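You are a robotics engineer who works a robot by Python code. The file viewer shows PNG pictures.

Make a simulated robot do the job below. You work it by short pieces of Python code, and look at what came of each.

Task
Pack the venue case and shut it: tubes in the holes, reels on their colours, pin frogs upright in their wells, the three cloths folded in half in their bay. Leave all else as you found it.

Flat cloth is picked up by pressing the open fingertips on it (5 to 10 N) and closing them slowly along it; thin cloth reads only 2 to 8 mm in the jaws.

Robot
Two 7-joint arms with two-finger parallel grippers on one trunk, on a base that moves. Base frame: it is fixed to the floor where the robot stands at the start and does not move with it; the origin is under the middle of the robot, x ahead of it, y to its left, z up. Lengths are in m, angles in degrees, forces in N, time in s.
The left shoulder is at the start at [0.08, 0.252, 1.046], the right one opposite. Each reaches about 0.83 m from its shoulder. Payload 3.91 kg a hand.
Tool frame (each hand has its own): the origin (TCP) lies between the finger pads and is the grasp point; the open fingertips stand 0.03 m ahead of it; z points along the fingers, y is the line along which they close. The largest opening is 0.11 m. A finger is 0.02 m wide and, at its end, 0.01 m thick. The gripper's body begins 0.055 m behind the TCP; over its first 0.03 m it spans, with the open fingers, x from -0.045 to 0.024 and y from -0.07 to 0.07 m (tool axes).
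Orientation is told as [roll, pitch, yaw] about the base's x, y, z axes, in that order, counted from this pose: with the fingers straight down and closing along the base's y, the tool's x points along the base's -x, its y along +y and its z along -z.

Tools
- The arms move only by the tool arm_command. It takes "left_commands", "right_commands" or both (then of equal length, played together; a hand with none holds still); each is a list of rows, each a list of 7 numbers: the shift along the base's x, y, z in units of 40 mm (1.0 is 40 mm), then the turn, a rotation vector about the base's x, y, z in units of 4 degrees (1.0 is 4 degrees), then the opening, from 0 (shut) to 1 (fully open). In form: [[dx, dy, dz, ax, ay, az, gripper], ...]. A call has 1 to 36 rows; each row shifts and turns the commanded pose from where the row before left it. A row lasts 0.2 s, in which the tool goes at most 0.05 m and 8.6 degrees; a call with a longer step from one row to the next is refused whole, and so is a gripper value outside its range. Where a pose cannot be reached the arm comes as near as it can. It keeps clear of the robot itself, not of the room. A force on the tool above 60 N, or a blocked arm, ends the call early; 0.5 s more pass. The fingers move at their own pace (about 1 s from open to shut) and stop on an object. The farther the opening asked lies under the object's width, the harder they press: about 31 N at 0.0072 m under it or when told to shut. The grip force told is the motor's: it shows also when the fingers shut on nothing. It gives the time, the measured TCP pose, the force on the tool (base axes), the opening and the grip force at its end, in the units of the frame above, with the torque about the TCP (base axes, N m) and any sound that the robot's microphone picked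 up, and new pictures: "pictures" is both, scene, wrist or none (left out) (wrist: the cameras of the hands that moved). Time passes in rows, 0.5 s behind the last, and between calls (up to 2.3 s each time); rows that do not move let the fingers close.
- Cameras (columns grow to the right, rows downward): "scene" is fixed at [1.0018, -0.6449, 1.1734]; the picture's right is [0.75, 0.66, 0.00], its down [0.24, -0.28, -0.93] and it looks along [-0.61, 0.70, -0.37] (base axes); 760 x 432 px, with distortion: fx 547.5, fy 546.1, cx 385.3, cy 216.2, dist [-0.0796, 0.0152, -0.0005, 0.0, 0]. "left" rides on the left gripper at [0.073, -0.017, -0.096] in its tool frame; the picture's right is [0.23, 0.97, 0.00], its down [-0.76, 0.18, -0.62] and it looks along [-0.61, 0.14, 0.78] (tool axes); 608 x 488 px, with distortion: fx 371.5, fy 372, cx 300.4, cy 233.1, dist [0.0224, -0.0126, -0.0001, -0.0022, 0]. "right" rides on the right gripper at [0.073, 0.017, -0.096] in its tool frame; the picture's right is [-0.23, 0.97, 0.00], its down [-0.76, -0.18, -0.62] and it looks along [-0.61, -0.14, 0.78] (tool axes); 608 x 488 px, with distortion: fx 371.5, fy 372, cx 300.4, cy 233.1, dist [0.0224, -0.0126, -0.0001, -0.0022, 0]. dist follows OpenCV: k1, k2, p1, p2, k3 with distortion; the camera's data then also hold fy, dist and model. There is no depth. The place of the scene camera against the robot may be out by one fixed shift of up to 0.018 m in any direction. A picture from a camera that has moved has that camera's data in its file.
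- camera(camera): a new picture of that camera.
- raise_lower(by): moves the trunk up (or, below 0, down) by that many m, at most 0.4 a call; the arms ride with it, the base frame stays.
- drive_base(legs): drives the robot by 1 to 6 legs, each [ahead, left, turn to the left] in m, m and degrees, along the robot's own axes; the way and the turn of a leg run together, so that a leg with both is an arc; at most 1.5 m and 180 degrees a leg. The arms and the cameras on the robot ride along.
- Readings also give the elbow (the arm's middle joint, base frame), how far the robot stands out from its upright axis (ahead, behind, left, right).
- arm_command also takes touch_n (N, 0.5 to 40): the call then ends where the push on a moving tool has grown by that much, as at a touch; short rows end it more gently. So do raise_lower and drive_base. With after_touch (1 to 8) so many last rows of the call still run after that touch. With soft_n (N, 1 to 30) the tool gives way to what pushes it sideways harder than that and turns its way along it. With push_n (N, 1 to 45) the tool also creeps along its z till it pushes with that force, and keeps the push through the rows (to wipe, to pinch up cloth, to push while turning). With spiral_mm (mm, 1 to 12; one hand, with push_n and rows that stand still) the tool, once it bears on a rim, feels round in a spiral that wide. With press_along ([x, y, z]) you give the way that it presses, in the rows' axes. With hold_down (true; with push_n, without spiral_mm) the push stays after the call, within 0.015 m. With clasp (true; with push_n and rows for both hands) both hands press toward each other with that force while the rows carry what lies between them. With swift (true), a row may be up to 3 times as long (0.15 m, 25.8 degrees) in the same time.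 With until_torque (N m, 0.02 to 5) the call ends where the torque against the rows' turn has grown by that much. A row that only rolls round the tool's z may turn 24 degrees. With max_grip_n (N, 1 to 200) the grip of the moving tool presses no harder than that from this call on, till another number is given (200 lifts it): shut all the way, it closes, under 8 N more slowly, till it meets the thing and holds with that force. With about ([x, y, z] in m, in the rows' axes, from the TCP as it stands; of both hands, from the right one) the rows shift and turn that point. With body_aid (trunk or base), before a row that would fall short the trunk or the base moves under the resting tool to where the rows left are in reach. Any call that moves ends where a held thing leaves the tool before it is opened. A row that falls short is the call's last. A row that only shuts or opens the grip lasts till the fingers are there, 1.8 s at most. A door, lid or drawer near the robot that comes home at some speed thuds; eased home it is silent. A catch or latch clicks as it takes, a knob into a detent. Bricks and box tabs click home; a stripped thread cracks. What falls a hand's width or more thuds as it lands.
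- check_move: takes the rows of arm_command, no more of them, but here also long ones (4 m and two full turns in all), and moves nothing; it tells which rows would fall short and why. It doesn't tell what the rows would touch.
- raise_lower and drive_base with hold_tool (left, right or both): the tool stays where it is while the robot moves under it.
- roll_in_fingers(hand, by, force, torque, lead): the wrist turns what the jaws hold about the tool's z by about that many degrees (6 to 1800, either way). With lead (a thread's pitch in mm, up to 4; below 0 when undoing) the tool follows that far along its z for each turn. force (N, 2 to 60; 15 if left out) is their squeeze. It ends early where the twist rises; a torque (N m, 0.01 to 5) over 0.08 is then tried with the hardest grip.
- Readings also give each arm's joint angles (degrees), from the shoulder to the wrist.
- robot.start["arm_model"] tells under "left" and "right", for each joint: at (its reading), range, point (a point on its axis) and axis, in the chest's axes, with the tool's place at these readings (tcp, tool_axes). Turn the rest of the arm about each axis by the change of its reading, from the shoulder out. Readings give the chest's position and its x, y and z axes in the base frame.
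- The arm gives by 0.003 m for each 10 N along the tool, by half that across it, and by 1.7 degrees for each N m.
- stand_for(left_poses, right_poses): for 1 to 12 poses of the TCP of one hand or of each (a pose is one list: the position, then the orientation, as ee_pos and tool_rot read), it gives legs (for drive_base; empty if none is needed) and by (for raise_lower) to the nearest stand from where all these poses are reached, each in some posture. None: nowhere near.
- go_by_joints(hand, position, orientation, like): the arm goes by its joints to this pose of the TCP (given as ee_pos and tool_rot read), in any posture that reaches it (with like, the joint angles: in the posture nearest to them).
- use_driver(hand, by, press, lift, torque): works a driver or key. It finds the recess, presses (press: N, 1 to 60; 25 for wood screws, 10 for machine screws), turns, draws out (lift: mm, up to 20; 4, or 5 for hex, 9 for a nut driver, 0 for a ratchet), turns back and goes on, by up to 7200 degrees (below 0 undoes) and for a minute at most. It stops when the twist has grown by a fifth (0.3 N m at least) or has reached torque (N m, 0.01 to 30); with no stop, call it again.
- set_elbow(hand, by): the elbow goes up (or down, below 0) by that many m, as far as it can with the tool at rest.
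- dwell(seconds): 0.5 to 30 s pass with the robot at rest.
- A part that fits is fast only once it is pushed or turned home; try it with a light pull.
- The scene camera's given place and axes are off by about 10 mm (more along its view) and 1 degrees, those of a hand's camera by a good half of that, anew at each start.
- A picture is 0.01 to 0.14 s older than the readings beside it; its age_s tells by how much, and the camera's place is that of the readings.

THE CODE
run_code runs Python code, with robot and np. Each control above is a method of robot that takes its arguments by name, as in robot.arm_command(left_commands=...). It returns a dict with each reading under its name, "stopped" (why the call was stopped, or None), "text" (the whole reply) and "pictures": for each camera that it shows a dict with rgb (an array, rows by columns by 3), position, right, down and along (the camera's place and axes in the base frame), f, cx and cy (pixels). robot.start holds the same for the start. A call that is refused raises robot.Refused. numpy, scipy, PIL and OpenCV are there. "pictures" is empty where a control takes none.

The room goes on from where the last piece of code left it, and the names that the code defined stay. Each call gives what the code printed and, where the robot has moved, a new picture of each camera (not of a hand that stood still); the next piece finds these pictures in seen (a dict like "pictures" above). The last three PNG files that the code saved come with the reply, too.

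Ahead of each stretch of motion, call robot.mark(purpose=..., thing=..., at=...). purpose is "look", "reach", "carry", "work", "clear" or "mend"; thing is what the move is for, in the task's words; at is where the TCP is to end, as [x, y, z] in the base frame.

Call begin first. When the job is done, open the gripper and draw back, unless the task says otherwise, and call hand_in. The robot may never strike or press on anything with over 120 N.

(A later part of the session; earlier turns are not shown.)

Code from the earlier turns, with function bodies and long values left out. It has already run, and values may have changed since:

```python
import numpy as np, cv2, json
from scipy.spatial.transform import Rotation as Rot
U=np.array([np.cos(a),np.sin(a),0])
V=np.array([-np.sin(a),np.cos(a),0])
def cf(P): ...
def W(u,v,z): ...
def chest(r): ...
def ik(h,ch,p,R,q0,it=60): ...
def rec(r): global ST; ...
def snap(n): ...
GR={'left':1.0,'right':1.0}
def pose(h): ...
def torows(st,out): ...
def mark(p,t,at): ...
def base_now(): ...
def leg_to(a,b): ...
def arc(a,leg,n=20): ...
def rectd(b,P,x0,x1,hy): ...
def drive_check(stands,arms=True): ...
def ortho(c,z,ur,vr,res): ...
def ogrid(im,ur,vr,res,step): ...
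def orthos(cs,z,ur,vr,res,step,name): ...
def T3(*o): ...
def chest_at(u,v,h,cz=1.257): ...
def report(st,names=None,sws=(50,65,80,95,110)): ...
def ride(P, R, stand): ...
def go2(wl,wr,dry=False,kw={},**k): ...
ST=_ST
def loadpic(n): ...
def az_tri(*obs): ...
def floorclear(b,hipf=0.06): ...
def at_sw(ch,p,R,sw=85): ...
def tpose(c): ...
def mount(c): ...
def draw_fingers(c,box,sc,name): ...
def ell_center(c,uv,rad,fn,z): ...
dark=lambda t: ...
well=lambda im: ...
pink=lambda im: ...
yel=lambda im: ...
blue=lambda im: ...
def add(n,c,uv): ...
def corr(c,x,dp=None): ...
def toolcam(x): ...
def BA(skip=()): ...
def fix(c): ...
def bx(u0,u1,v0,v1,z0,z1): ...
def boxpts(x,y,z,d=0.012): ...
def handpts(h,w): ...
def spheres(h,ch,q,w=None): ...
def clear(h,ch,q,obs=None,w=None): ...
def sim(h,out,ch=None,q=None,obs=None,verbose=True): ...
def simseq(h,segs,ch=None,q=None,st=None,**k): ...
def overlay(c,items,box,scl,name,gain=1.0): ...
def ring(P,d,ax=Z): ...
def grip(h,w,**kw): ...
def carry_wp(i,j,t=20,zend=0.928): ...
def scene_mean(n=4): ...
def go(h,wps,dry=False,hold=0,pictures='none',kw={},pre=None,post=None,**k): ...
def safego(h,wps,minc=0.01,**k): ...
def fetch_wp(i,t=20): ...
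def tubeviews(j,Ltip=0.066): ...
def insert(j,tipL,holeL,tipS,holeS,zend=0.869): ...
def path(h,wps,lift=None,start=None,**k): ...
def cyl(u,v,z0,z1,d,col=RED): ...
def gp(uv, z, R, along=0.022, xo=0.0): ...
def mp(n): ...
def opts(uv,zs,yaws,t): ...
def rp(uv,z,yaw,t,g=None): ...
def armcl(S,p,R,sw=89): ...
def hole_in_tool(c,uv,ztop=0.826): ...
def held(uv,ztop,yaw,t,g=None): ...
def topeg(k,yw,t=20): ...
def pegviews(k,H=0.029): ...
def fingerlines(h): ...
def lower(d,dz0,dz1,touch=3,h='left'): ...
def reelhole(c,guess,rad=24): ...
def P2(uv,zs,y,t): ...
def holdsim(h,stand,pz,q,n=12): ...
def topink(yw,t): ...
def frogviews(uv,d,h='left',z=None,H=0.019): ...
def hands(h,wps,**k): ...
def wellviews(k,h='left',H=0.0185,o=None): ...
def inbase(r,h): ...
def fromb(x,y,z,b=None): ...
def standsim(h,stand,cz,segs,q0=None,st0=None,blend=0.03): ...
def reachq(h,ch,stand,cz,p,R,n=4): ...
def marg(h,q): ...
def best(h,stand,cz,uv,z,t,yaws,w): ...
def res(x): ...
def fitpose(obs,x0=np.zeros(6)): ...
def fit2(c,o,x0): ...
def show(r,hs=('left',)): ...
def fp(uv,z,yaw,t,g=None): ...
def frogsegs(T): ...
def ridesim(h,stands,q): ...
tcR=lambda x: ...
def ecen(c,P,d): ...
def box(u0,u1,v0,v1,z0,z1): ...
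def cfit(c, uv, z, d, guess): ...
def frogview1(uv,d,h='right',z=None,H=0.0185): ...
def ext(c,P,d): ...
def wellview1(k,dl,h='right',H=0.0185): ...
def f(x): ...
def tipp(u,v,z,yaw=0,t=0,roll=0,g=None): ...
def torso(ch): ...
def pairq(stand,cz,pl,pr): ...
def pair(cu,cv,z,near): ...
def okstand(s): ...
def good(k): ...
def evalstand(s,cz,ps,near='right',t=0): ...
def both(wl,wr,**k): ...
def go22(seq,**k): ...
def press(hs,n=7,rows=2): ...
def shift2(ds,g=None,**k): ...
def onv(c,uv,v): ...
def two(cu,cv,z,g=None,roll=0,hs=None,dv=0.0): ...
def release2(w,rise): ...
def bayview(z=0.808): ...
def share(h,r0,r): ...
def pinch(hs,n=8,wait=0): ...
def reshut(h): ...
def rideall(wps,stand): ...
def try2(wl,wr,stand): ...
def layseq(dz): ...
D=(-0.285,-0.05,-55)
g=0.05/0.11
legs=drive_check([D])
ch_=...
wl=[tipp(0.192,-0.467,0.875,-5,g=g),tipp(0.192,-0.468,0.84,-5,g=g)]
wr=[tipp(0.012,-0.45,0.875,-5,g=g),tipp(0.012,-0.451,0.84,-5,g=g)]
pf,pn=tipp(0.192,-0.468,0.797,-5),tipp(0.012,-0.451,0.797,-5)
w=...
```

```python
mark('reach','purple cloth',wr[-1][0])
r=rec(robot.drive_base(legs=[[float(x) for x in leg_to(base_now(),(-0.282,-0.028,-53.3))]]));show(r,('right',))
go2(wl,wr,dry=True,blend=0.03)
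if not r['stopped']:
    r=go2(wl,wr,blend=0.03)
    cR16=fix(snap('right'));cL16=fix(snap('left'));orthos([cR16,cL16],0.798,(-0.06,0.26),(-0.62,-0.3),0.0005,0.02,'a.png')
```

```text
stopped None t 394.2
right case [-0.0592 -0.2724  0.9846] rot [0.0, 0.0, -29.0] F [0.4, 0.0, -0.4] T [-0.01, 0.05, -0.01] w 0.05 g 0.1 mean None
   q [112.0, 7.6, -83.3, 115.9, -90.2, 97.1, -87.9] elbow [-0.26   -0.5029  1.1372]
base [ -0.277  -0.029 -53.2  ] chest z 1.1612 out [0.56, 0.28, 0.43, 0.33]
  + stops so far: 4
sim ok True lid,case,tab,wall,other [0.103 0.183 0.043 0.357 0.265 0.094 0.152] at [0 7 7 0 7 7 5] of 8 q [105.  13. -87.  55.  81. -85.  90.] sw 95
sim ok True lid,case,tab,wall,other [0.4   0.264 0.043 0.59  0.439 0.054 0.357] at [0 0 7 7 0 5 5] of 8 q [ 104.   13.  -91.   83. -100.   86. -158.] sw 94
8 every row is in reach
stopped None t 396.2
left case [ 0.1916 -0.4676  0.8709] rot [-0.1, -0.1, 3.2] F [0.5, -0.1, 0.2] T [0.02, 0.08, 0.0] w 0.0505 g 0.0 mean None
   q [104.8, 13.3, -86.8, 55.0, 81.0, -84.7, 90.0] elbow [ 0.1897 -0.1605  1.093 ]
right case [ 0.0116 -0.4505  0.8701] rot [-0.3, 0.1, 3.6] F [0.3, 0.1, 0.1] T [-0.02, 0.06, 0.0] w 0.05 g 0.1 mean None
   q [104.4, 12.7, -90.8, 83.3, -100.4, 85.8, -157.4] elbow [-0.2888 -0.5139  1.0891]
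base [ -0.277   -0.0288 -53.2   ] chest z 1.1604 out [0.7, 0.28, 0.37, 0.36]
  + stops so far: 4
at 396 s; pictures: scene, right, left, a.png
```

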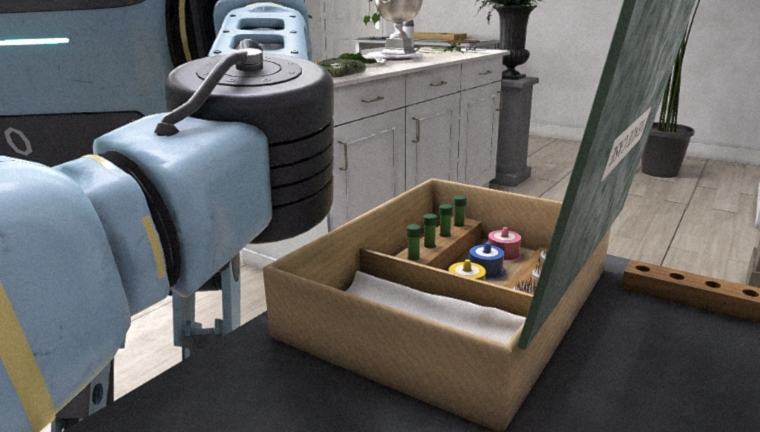

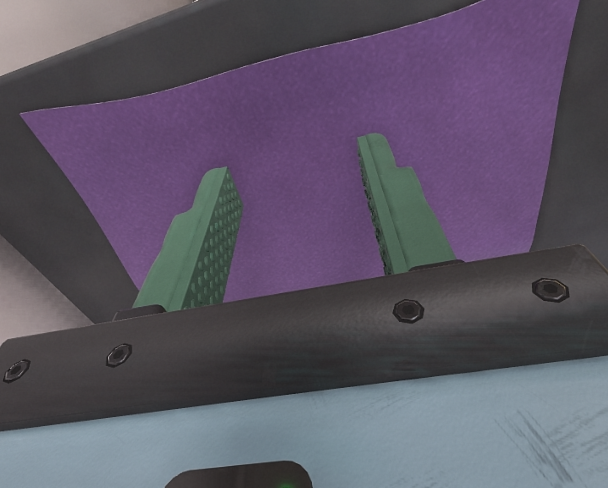

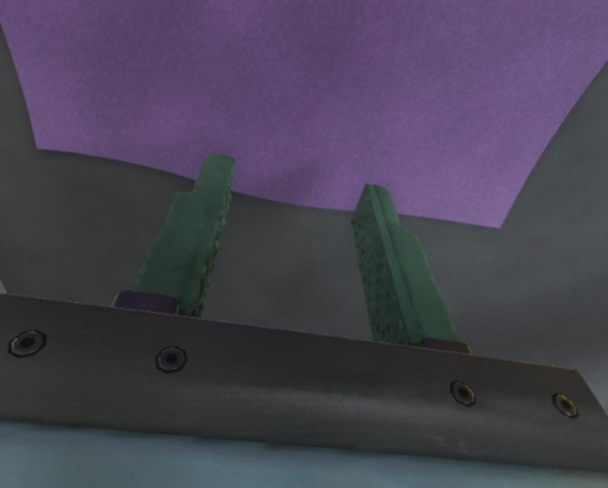

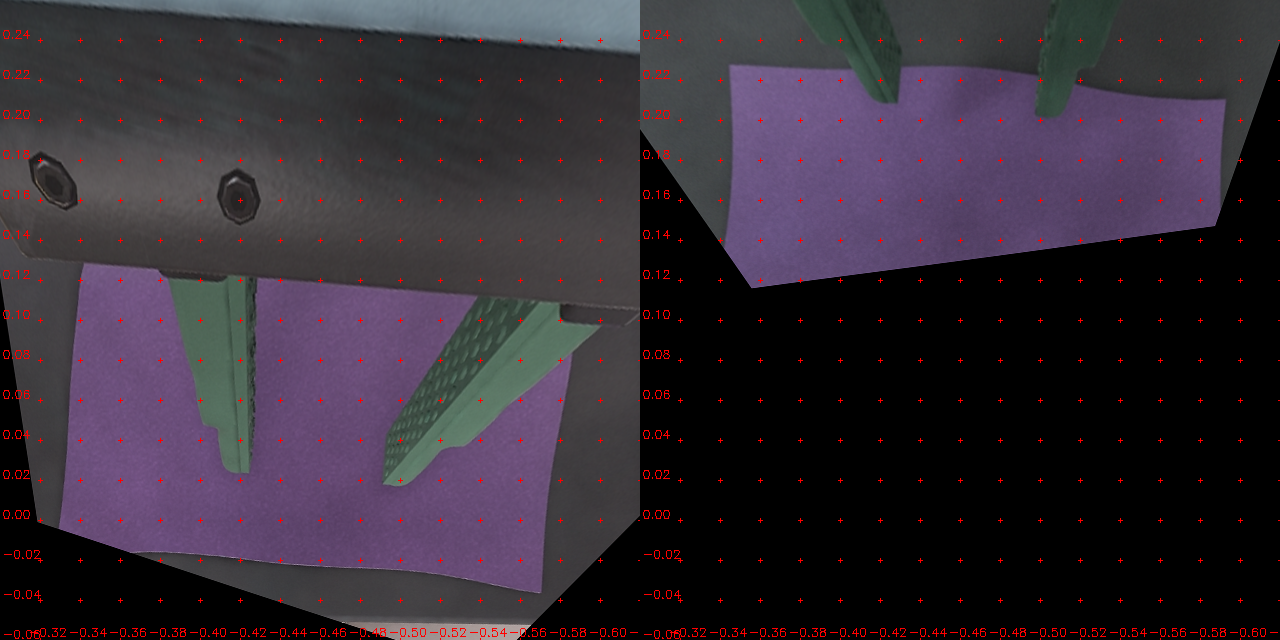

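```python
wl=[tipp(0.192,-0.4685,0.803,-5,0,0.2,g=g)];wr=[tipp(0.011,-0.4525,0.803,-5,0,0.2,g=g)]
mark('reach','purple cloth',wr[-1][0]);r0=go2(wl,wr,vmax=0.02)
r=press(('left','right'),n=8,rows=4);share('left',r0,r);share('right',r0,r)
```

```text
stopped None t 397.3
left case [ 0.1926 -0.4684  0.832 ] rot [0.2, 0.2, 3.8] F [0.2, 0.1, 0.9] T [-0.01, 0.03, 0.0] w 0.0505 g 0.1 mean None
   q [101.3, 11.2, -86.9, 50.1, 79.4, -81.7, 88.0] elbow [ 0.179  -0.1649  1.0729]
right case [ 0.0115 -0.4521  0.8332] rot [0.4, -0.1, 3.5] F [0.3, -0.1, 0.0] T [0.0, 0.05, 0.0] w 0.05 g 0.2 mean None
   q [101.2, 12.2, -92.4, 80.6, -102.5, 82.3, -159.0] elbow [-0.289  -0.5095  1.0702]
base [ -0.277   -0.0288 -53.2   ] chest z 1.1604 out [0.7, 0.28, 0.36, 0.36]
  + stops so far: 4
stopped None t 398.3
left case [ 0.1926 -0.4685  0.8285] rot [0.2, 0.1, 3.8] F [1.5, 0.2, 9.7] T [0.15, 0.03, 0.0] w 0.0505 g 0.1 mean [0.67, 0.05, 4.06]
   q [100.9, 10.7, -86.9, 49.1, 79.1, -81.3, 87.5] elbow [ 0.1757 -0.1663  1.0708]
right case [ 0.0116 -0.4519  0.8287] rot [0.1, -0.1, 3.5] F [-0.6, -0.3, 8.7] T [-0.14, 0.09, -0.02] w 0.05 g 0.1 mean [-0.29, 0.03, 4.19]
   q [100.8, 11.9, -92.8, 80.0, -102.9, 81.9, -159.1] elbow [-0.2879 -0.5076  1.068 ]
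base [ -0.277   -0.0288 -53.2   ] chest z 1.1607 out [0.7, 0.29, 0.35, 0.36]
  + stops so far: 4
left load at v offset 0.0183 F [ 1.3 -0.1  8.8]
right load at v offset -0.015 F [-0.9 -0.1  8.7]
at 398 s; pictures: scene, right, left
```

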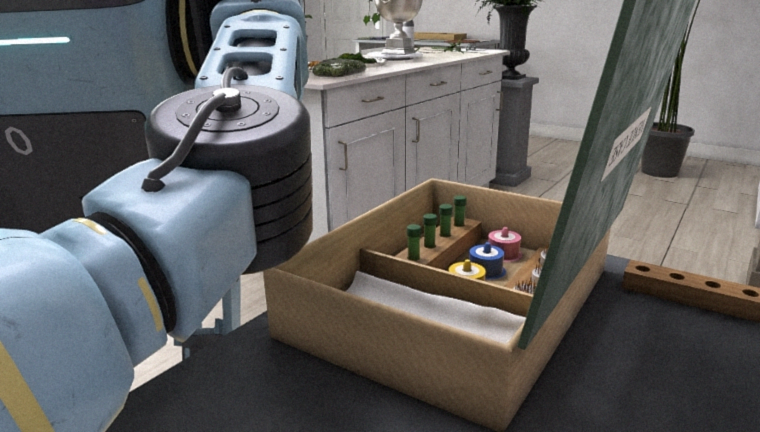

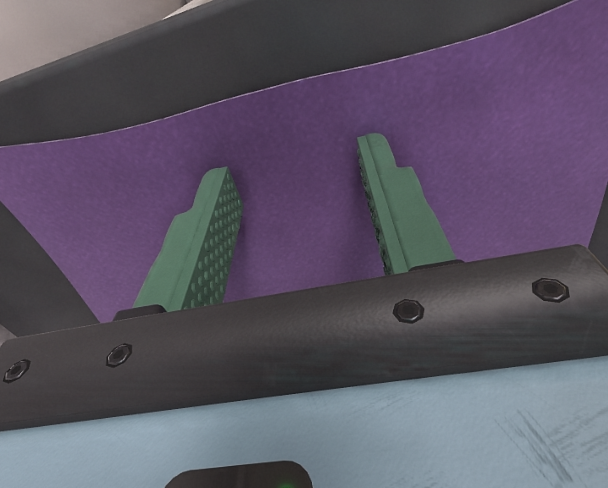

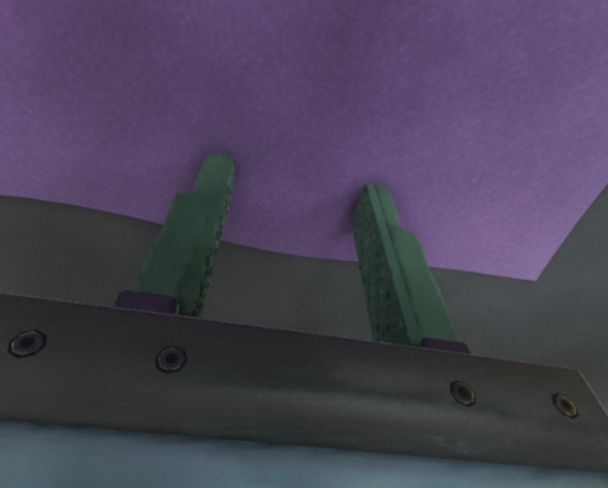

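```python
ws=[0.043,0.036,0.028,0.02,0.013,0,0];a={}
for h,d in (('left',0.35),('right',-0.3)):
    a[h+'_commands']=[[0,0,0,*[float(x) for x in U*d/4],GR[h]],[0,0,0,0,0,0,GR[h]]]+[[0,0,0,0,0,0,x/0.11] for x in ws]
mark('work','purple cloth',pose('right')[0])
r=rec(robot.arm_command(**a,push_n=8,pictures='none'));GR['left']=GR['right']=0.0;show(r,('left','right'))
cR17=fix(snap('right'));cL17=fix(snap('left'));orthos([cR17,cL17],0.798,(-0.06,0.26),(-0.62,-0.3),0.0005,0.02,'a.png')
```

```text
stopped stopped in row 5 (right hand): the held thing left the tool; the commanded pose is now the measured one t 400.4
left case [ 0.1918 -0.4697  0.8288] rot [0.3, 0.1, 3.8] F [0.8, -0.3, 1.7] T [-0.03, 0.05, 0.0] w 0.0283 g 0.1 mean [0.95, 0.58, 7.7]
   q [101.0, 10.6, -86.7, 49.2, 78.9, -81.6, 87.8] elbow [ 0.1757 -0.1663  1.0708]
right case [ 0.0123 -0.453   0.8289] rot [0.2, 0.0, 3.6] F [0.9, -0.3, 0.7] T [-0.04, 0.02, 0.01] w 0.0283 g 0.1 mean [0.08, 0.21, 7.76]
   q [101.0, 12.0, -92.7, 80.0, -102.8, 82.0, -159.3] elbow [-0.2881 -0.5087  1.0679]
base [ -0.277   -0.0288 -53.2   ] chest z 1.1605 out [0.7, 0.28, 0.35, 0.36]
  + stops so far: 4
at 401 s; pictures: scene, right, left, a.png
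```

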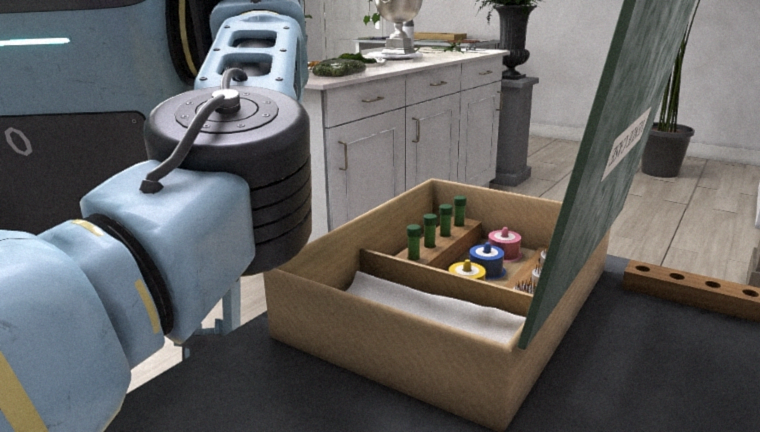

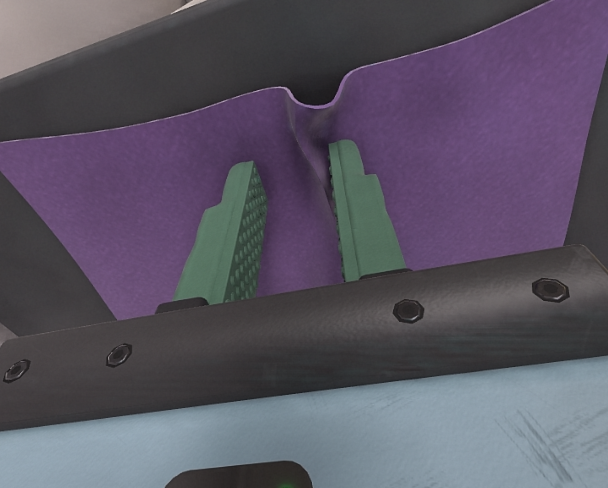

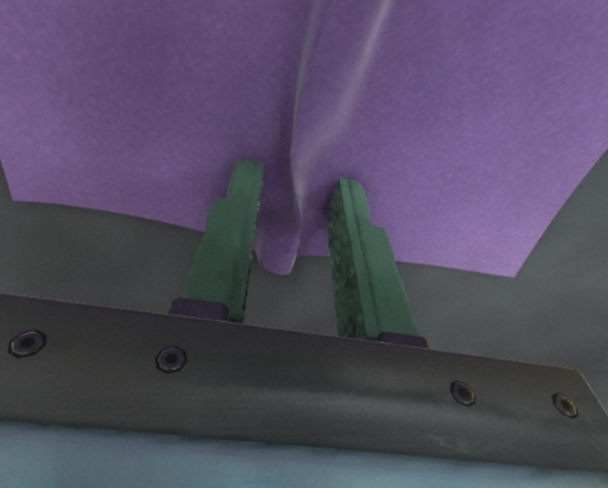

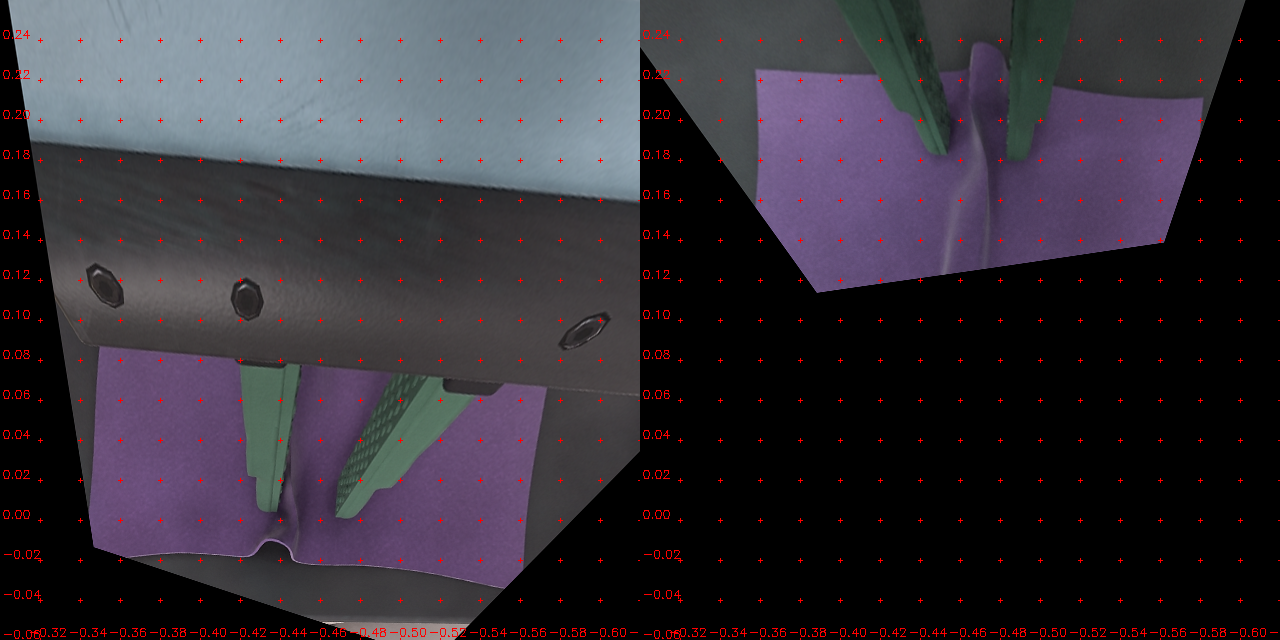

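```python
a={h+'_commands':[[0,0,0,0,0,0,0.028/0.11]]*3+[[0,0,0,0,0,0,x/0.11] for x in (0.02,0.013,0,0)] for h in('left','right')}
r=rec(robot.arm_command(**a,push_n=8,pictures='none'));show(r,('left','right'))
cR17=fix(snap('right'));cL17=fix(snap('left'));orthos([cR17,cL17],0.798,(-0.06,0.26),(-0.62,-0.3),0.0005,0.02,'a.png')
```

```text
stopped None t 407.1
left case [ 0.1917 -0.4692  0.8287] rot [0.3, 0.0, 3.9] F [0.9, 0.5, 7.3] T [0.01, 0.0, 0.02] w 0.0037 g 5.5 mean [0.61, 0.39, 7.73]
   q [100.8, 10.5, -86.4, 49.0, 78.6, -81.6, 87.7] elbow [ 0.1756 -0.1675  1.0699]
right case [ 0.0129 -0.452   0.8288] rot [0.4, 0.0, 3.6] F [0.0, 1.8, 7.6] T [0.0, 0.08, 0.0] w 0.005 g 4.6 mean [0.23, 1.55, 7.74]
   q [100.8, 11.7, -92.7, 79.6, -102.7, 81.9, -159.5] elbow [-0.2868 -0.5079  1.0672]
base [ -0.277   -0.0288 -53.2   ] chest z 1.1604 out [0.7, 0.29, 0.35, 0.36]
  + stops so far: 4
at 407 s; pictures: scene, right, left, a.png
```

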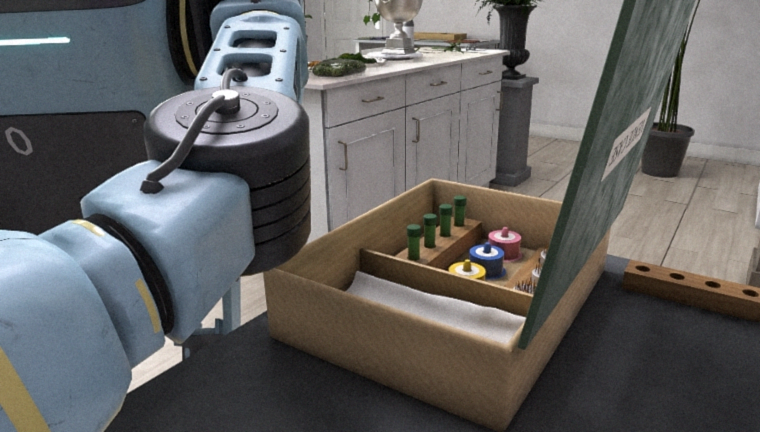

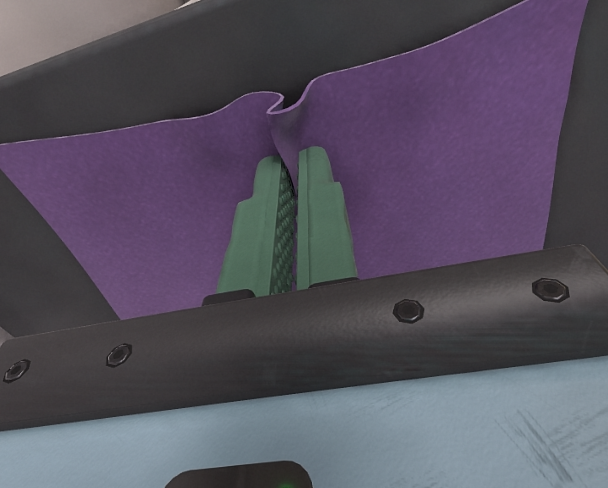

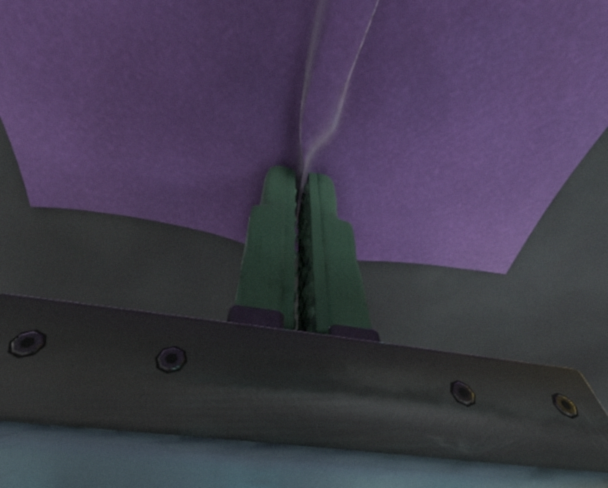

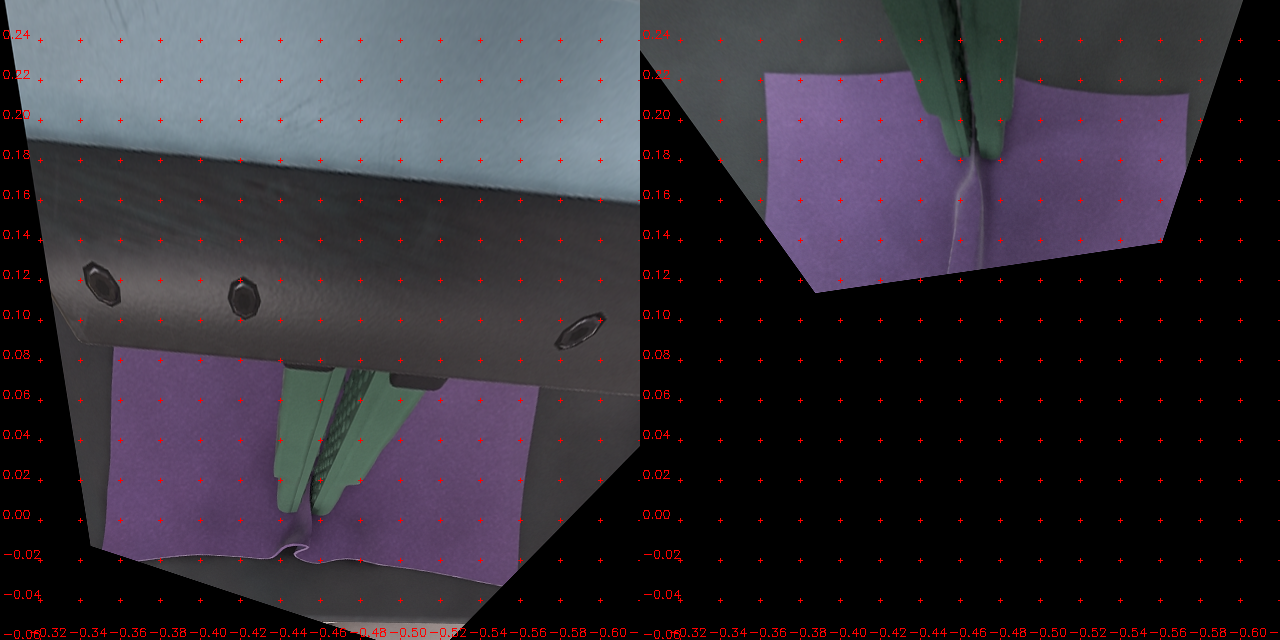

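```python
rows=[[0,0,0,0,0,0,0.004/0.11],[0,0,0,0,0,0,0],[0,0,0,0,0,0,0]]
r=rec(robot.arm_command(left_commands=rows,right_commands=rows,pictures='none'));show(r,('left','right'))
HSP=np.linalg.norm((pose('left')[0]-pose('right')[0])[:2])/2;print(HSP)
C=(-0.265,0.088,-16);A=arc(base_now(),leg_to(base_now(),C));out=[]
def twoy(cu,cv,z,yw_,g=None):
    dv=np.array([np.cos(np.radians(yw_)),np.sin(np.radians(yw_))])*HSP;return tipp(cu+dv[0],cv+dv[1],z,yw_,g=g),tipp(cu-dv[0],cv-dv[1],z,yw_,g=g)
for cu in (0.13,0.15,0.17):
 for cv in (-0.08,-0.03,0.02,0.06):
  for yw_ in (0,15,30):
    ws=twoy(cu,cv,1.022,yw_);m=[]
    for h,w in zip(('left','right'),ws):
        P,R=ride(w[0],w[1],C);q,ok=ik(h,chest(ST),P,R,np.array(ST[h+'_joint angles']))
        cl=np.min([clear(h,chest_at(*x,1.161),q) for x in A],axis=0);m.append(cl if ok else cl*0-1)
    out.append((round(min(m[0][0],m[1][5]),3),cu,cv,yw_,m[0][0].round(3),m[1][5].round(3)))
for x in sorted(out)[::-1][:8]:print(x)
```

```text
stopped None t 408.9
left case [ 0.1919 -0.4698  0.8293] rot [0.3, 0.2, 3.8] F [-0.3, -0.2, 0.6] T [0.0, 0.02, -0.01] w 0.0022 g 30.4 mean [-0.18, 0.04, 0.74]
   q [100.8, 10.6, -86.2, 49.1, 78.6, -81.9, 87.7] elbow [ 0.1754 -0.1675  1.0711]
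right case [ 0.0133 -0.4519  0.829 ] rot [0.3, 0.0, 3.6] F [0.3, -0.1, 0.4] T [0.02, 0.04, 0.0] w 0.002 g 30.8 mean [0.3, 0.06, 0.14]
   q [100.9, 11.7, -92.7, 79.8, -102.7, 82.0, -159.3] elbow [-0.287  -0.508   1.0679]
base [ -0.277   -0.0288 -53.2   ] chest z 1.1604 out [0.7, 0.28, 0.35, 0.36]
  + stops so far: 4
0.08970553215939361
(np.float64(0.059), 0.15, -0.03, 0, np.float64(0.07), np.float64(0.059))
(np.float64(0.058), 0.13, -0.03, 0, np.float64(0.075), np.float64(0.058))
(np.float64(0.055), 0.15, 0.02, 0, np.float64(0.055), np.float64(0.085))
(np.float64(0.055), 0.13, 0.02, 0, np.float64(0.055), np.float64(0.084))
(np.float64(0.05), 0.17, 0.02, 0, np.float64(0.05), np.float64(0.086))
(np.float64(0.05), 0.17, -0.03, 15, np.float64(0.05), np.float64(0.051))
(np.float64(0.05), 0.17, -0.03, 0, np.float64(0.05), np.float64(0.06))
(np.float64(0.049), 0.15, -0.03, 15, np.float64(0.064), np.float64(0.049))
at 409 s; pictures: scene
```

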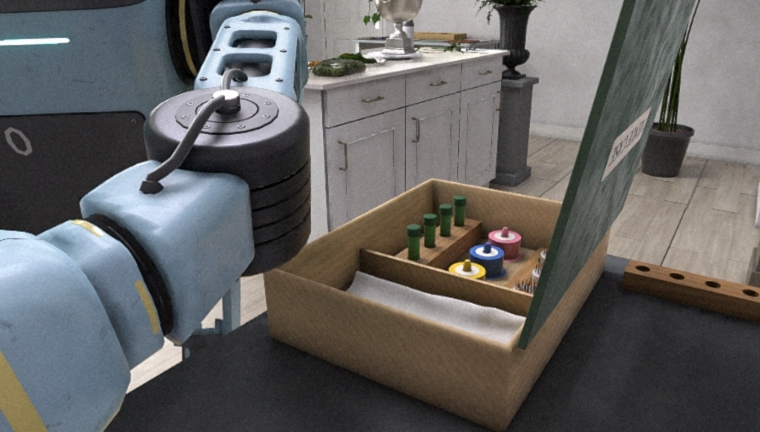

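```python
tg=twoy(0.145,-0.01,1.022,0);a_,b_=[cf(ride(w[0],w[1],C)[0]) for w in tg];c1=(a_+b_)/2;y1=np.degrees(np.arctan2(*(a_-b_)[[1,0]]))
a_,b_=cf(pose('left')[0]),cf(pose('right')[0]);c0=(a_+b_)/2;y0=np.degrees(np.arctan2(*(a_-b_)[[1,0]]));print(c0,y0,c1,y1)
seq=[twoy(c0[0],c0[1],0.86,y0),twoy(c0[0],c0[1]+0.005,0.92,y0)]+[twoy(*(c0+(c1-c0)*s_)[:2],z_,y0+(y1-y0)*s_) for s_,z_ in ((0.33,0.975),(0.66,1.005),(1,1.022))]
def rows2(seq,step=0.024):
    # both hands through the same fractions of the way, so that their distance is kept
    P=[(pose('left'),pose('right'))]+[((a[0],a[1]),(b[0],b[1])) for a,b in seq]
    L=np.r_[0,np.cumsum([max(np.linalg.norm(P[i+1][k][0]-P[i][k][0]) for k in(0,1)) for i in range(len(P)-1)])]
    n=int(np.ceil(L[-1]/step))+2;s=np.linspace(0,1,n+1)[1:];s=0.5*s+0.5*(3*s**2-2*s**3);out=([],[])
    for x in s*L[-1]:
        i=min(np.searchsorted(L,x,side='right')-1,len(P)-2);f=(x-L[i])/(L[i+1]-L[i])
        for k,h in enumerate(('left','right')):
            (p0,R0),(p1,R1)=P[i][k],P[i+1][k];out[k].append((p0+f*(p1-p0),Rot.from_rotvec(f*Rot.from_matrix(R1@R0.T).as_rotvec()).as_matrix()@R0,GR[h]))
    return out,dict(left_commands=torows(P[0][0],out[0]),right_commands=torows(P[0][1],out[1]))
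out,a=rows2(seq);sim('left',out[0]);sim('right',out[1]);t=robot.check_move(**a)['text'];print(t,len(out[0]),np.ptp([np.linalg.norm(x[0]-y[0]) for x,y in zip(*out)]))
if 'every row' in t:
    mark('carry','purple cloth',tg[1][0]);r=rec(robot.arm_command(**a,pictures='none'));show(r,('left','right'));legs=drive_check([C])
```

```text
[ 0.1026 -0.4609  0.8292] -5.720523447425576 [-0.0097 -0.3547  1.052 ] -37.2
sim ok True lid,case,tab,wall,other [0.142 0.174 0.014 0.377 0.263 0.092 0.144] at [12  0  0  7  0  0  5] of 16 q [ 118.   17.  -78.   88.   92. -103.   88.] sw 98
sim ok True lid,case,tab,wall,other [0.44  0.32  0.014 0.588 0.488 0.048 0.35 ] at [15 15  0  3 15 10  5] of 16 q [120.  13. -78. 117. -80. 100. -91.] sw 94
every row is in reach 16 0.0007753234569537193
stopped stopped in row 11 (right hand): the arm was blocked; the commanded pose is now the measured one t 411.4
left case [ 0.1574 -0.4498  0.9927] rot [0.0, 0.1, -6.0] F [-0.1, -0.1, 0.2] T [0.03, 0.0, 0.03] w 0.0022 g 30.8 mean None
   q [113.1, 16.5, -80.1, 68.2, 84.6, -97.9, 90.2] elbow [ 0.2063 -0.1509  1.143 ]
right case [-0.0169 -0.4057  0.9933] rot [-0.2, -0.3, -5.6] F [0.4, 0.0, -0.2] T [-0.01, 0.07, 0.02] w 0.002 g 30.3 mean None
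   q [114.1, 15.5, -83.2, 97.5, -90.6, 96.5, -137.5] elbow [-0.2999 -0.527   1.147 ]
base [ -0.2771  -0.0288 -53.2   ] chest z 1.1599 out [0.66, 0.29, 0.39, 0.37]
  + the right forearm leant on something, up to 22 N
  + stops so far: 5
[-0.057  0.105 37.2  ] ivy,leg,edge [0.82  0.347 0.056]  left [-0.03   0.074  0.166  0.252  0.17   0.11   0.116] right [0.124 0.085 0.166 0.426 0.247 0.051 0.264]
at 412 s; pictures: scene, right, left
```

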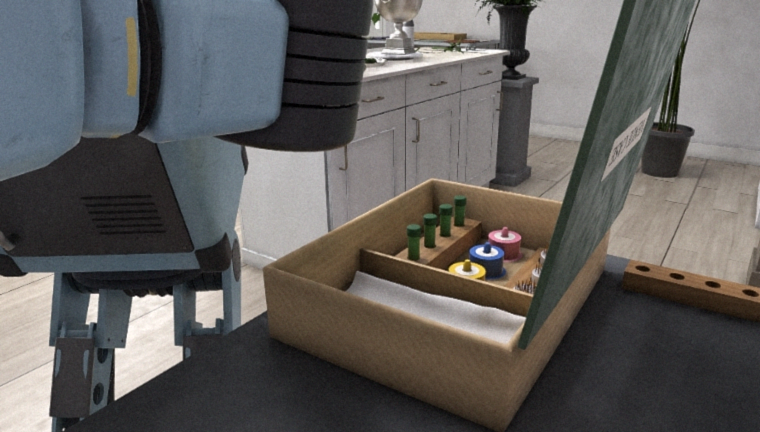

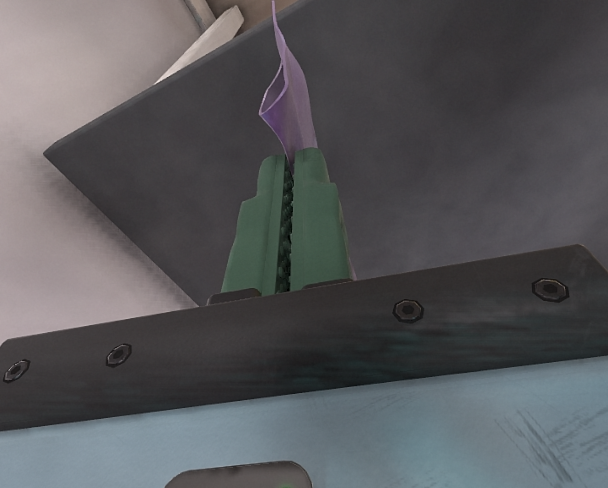

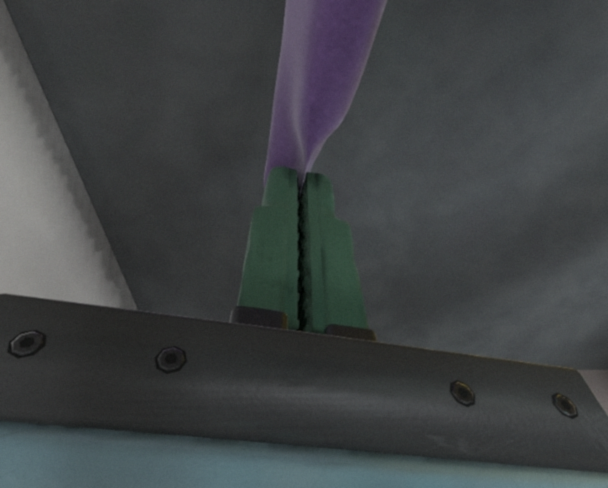

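```python
b=base_now();B1=(b[0]-0.005,b[1]+0.07,b[2]);legs=drive_check([B1])
mark('mend','purple cloth',pose('right')[0]+0.07*V)
r=rec(robot.drive_base(legs=[[float(x) for x in legs[0]]]));show(r,('left','right'))
a_,b_=[cf(ride(w[0],w[1],C)[0]) for w in tg];c1=(a_+b_)/2;y1=np.degrees(np.arctan2(*(a_-b_)[[1,0]]))
a_,b_=cf(pose('left')[0]),cf(pose('right')[0]);c0=(a_+b_)/2;y0=np.degrees(np.arctan2(*(a_-b_)[[1,0]]));print(c0,y0,c1,y1)
seq=[twoy(*(c0+(c1-c0)*s_)[:2],z_,y0+(y1-y0)*s_) for s_,z_ in ((0.33,0.99),(0.66,1.01),(1,1.022))]
out,a=rows2(seq);sim('left',out[0]);sim('right',out[1]);t=robot.check_move(**a)['text'];print(t)
```

```text
[-0.059  0.038  0.   ] ivy,leg,edge [0.865 0.347 0.057]  left [0.106 0.202 0.166 0.378 0.24  0.11  0.161] right [0.412 0.309 0.166 0.615 0.485 0.051 0.374]
stopped None t 414.3
left case [ 0.1536 -0.3815  0.9914] rot [0.1, 0.0, -5.8] F [0.3, 0.3, 0.4] T [-0.05, 0.06, 0.02] w 0.0022 g 31.2 mean None
   q [113.1, 16.7, -80.1, 68.6, 84.6, -97.8, 90.5] elbow [ 0.2028 -0.0796  1.1432]
right case [-0.0208 -0.3387  0.9914] rot [0.0, -0.1, -5.5] F [0.1, -0.3, -0.3] T [0.03, 0.02, 0.02] w 0.002 g 31.2 mean None
   q [114.1, 15.5, -83.2, 97.4, -90.6, 96.6, -137.6] elbow [-0.3035 -0.4568  1.147 ]
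base [ -0.286    0.0433 -53.2   ] chest z 1.1596 out [0.66, 0.28, 0.39, 0.37]
  + the right forearm leant on something, up to 21 N
  + stops so far: 5
[ 0.0664 -0.3601  0.9914] -13.772429466962727 [-0.0187 -0.2827  1.052 ] -37.19999999999996
sim ok True lid,case,tab,wall,other [0.102 0.203 0.17  0.381 0.24  0.181 0.186] at [3 0 0 0 0 0 0] of 9 q [ 117.   17.  -76.   89.   91. -104.   89.] sw 99
sim ok True lid,case,tab,wall,other [0.408 0.262 0.17  0.623 0.431 0.103 0.384] at [4 8 0 0 8 0 0] of 9 q [120.  14. -77. 119. -79. 100. -90.] sw 94
every row is in reach
at 415 s; pictures: scene, right, left
```

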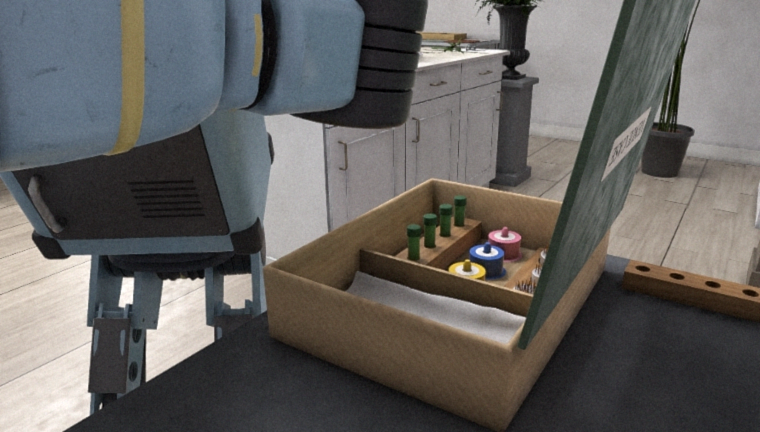

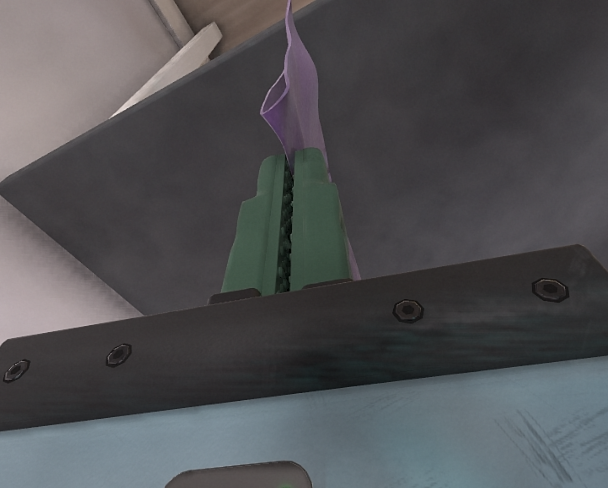

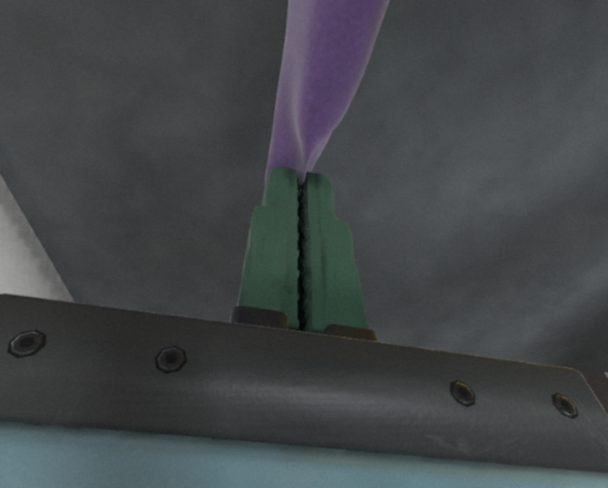

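```python
mark('carry','purple cloth',tg[1][0]);r=rec(robot.arm_command(**a,pictures='none'));show(r,('left','right'))
legs=drive_check([C])
for h in('left','right'):
    q=np.array(ST[h+'_joint angles']);print(h,np.min([clear(h,chest_at(*x,1.161),q) for x in arc(base_now(),legs[0])],axis=0).round(3),min(cf(spheres(h,chest_at(*x,1.161),q)[7,:3])[1] for x in arc(base_now(),legs[0])))
```

```text
stopped None t 418.4
left case [ 0.053  -0.3365  1.052 ] rot [-0.2, 0.4, -28.7] F [0.5, -0.2, 0.2] T [0.03, 0.08, 0.03] w 0.0022 g 30.8 mean None
   q [119.5, 17.5, -80.0, 88.9, 94.1, -101.1, 88.3] elbow [ 0.2045 -0.0748  1.18  ]
right case [-0.0906 -0.2274  1.0521] rot [0.0, 0.2, -28.9] F [0.5, 0.0, -0.3] T [-0.02, 0.05, 0.02] w 0.002 g 30.5 mean None
   q [123.5, 14.3, -80.5, 118.4, -77.3, 96.2, -90.6] elbow [-0.3004 -0.4502  1.2021]
base [ -0.2861   0.0435 -53.2   ] chest z 1.1598 out [0.56, 0.28, 0.39, 0.37]
  + stops so far: 5
[-0.008  0.05  37.2  ] ivy,leg,edge [0.82  0.371 0.065]  left [0.059 0.133 0.225 0.3   0.227 0.226 0.239] right [0.238 0.133 0.225 0.524 0.246 0.104 0.318]
left [0.079 0.157 0.249 0.316 0.237 0.24  0.255] -0.05771589939158001
right [0.255 0.149 0.241 0.535 0.253 0.095 0.339] -0.4344839096168508
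at 419 s; pictures: scene, right, left
```

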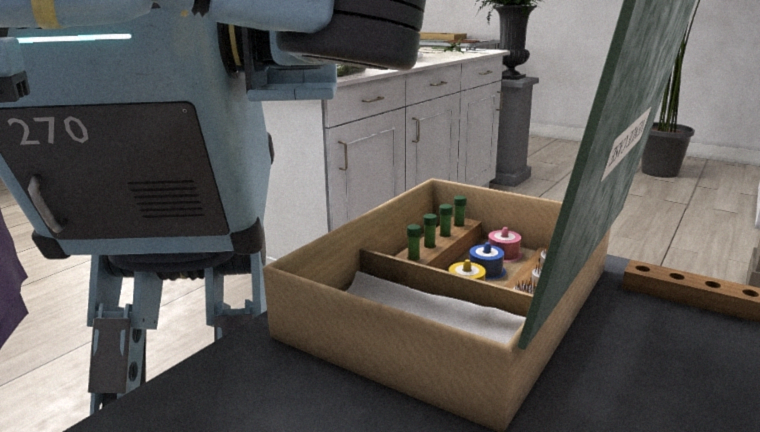

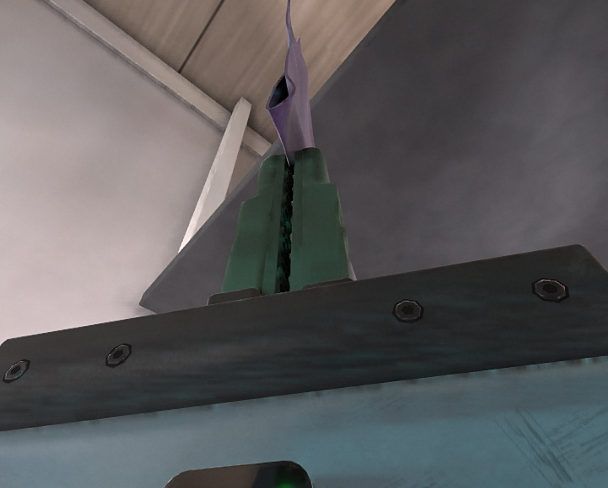

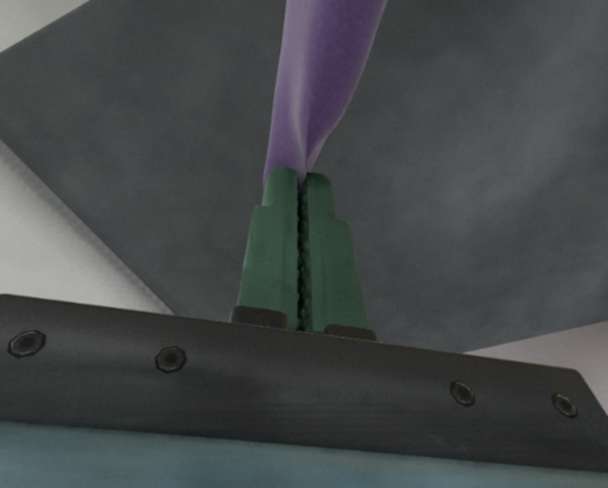

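```python
r=rec(robot.drive_base(legs=[[float(x) for x in legs[0]]]));show(r,('left','right'))
s1,s2=layseq(0.014);s1=[two(0.153,0.04,1.02),two(0.153,0.04,0.98),two(0.153,0.03,0.948)]
go22(s1+s2,dry=True,blend=0.015,vmax=0.028)
```

```text
stopped None t 421.0
left case [ 0.2344 -0.0104  1.052 ] rot [0.2, 0.0, 8.4] F [0.2, -0.1, 0.9] T [-0.01, 0.04, -0.03] w 0.0022 g 30.8 mean None
   q [119.6, 17.3, -80.1, 88.9, 93.9, -101.4, 88.4] elbow [0.1962 0.2895 1.181 ]
right case [ 0.0547 -0.0099  1.0523] rot [0.0, 0.0, 8.5] F [0.4, 0.3, -0.3] T [-0.06, 0.05, -0.03] w 0.002 g 31.1 mean None
   q [123.5, 14.3, -80.5, 118.5, -77.5, 96.2, -90.6] elbow [ 0.0223 -0.3136  1.203 ]
base [ -0.2664   0.0873 -16.2   ] chest z 1.1599 out [0.56, 0.28, 0.39, 0.37]
  + stops so far: 5
sim ok True lid,case,tab,wall,other [0.02  0.026 0.032 0.298 0.011 0.294 0.328] at [11 11 11  6 11 11  0] of 12 q [101.  43. -90. 108.  77. -84.  81.] sw 92
sim ok True lid,case,tab,wall,other [0.197 0.032 0.032 0.482 0.011 0.242 0.311] at [11  6 11 11 11 11  4] of 12 q [ 106.  -12. -101.   96. -100.   82.  -86.] sw 90
12 every row is in reach
at 422 s; pictures: scene, right, left
```

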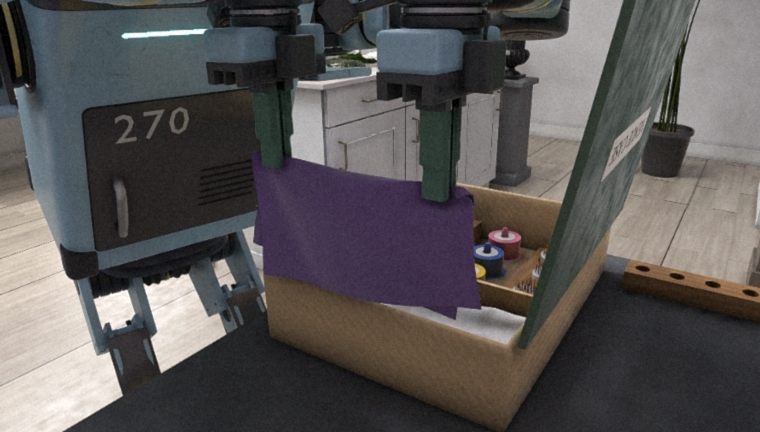

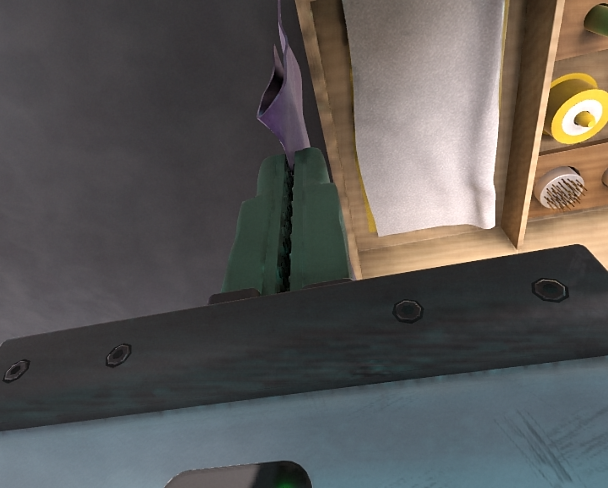

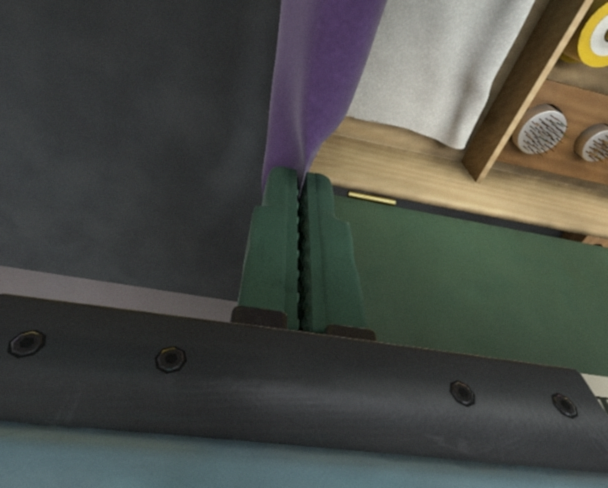

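```python
cS18=scene_mean(6);cR18=fix(snap('right'));cL18=fix(snap('left'))
overlay(cS18,[],(235,135,495,335),5,'s1.png',2.3)
overlay(cR18,[],(230,0,350,180),6,'r0.png',1.6)
```

```text
at 423 s; pictures: s1.png, r0.png
```

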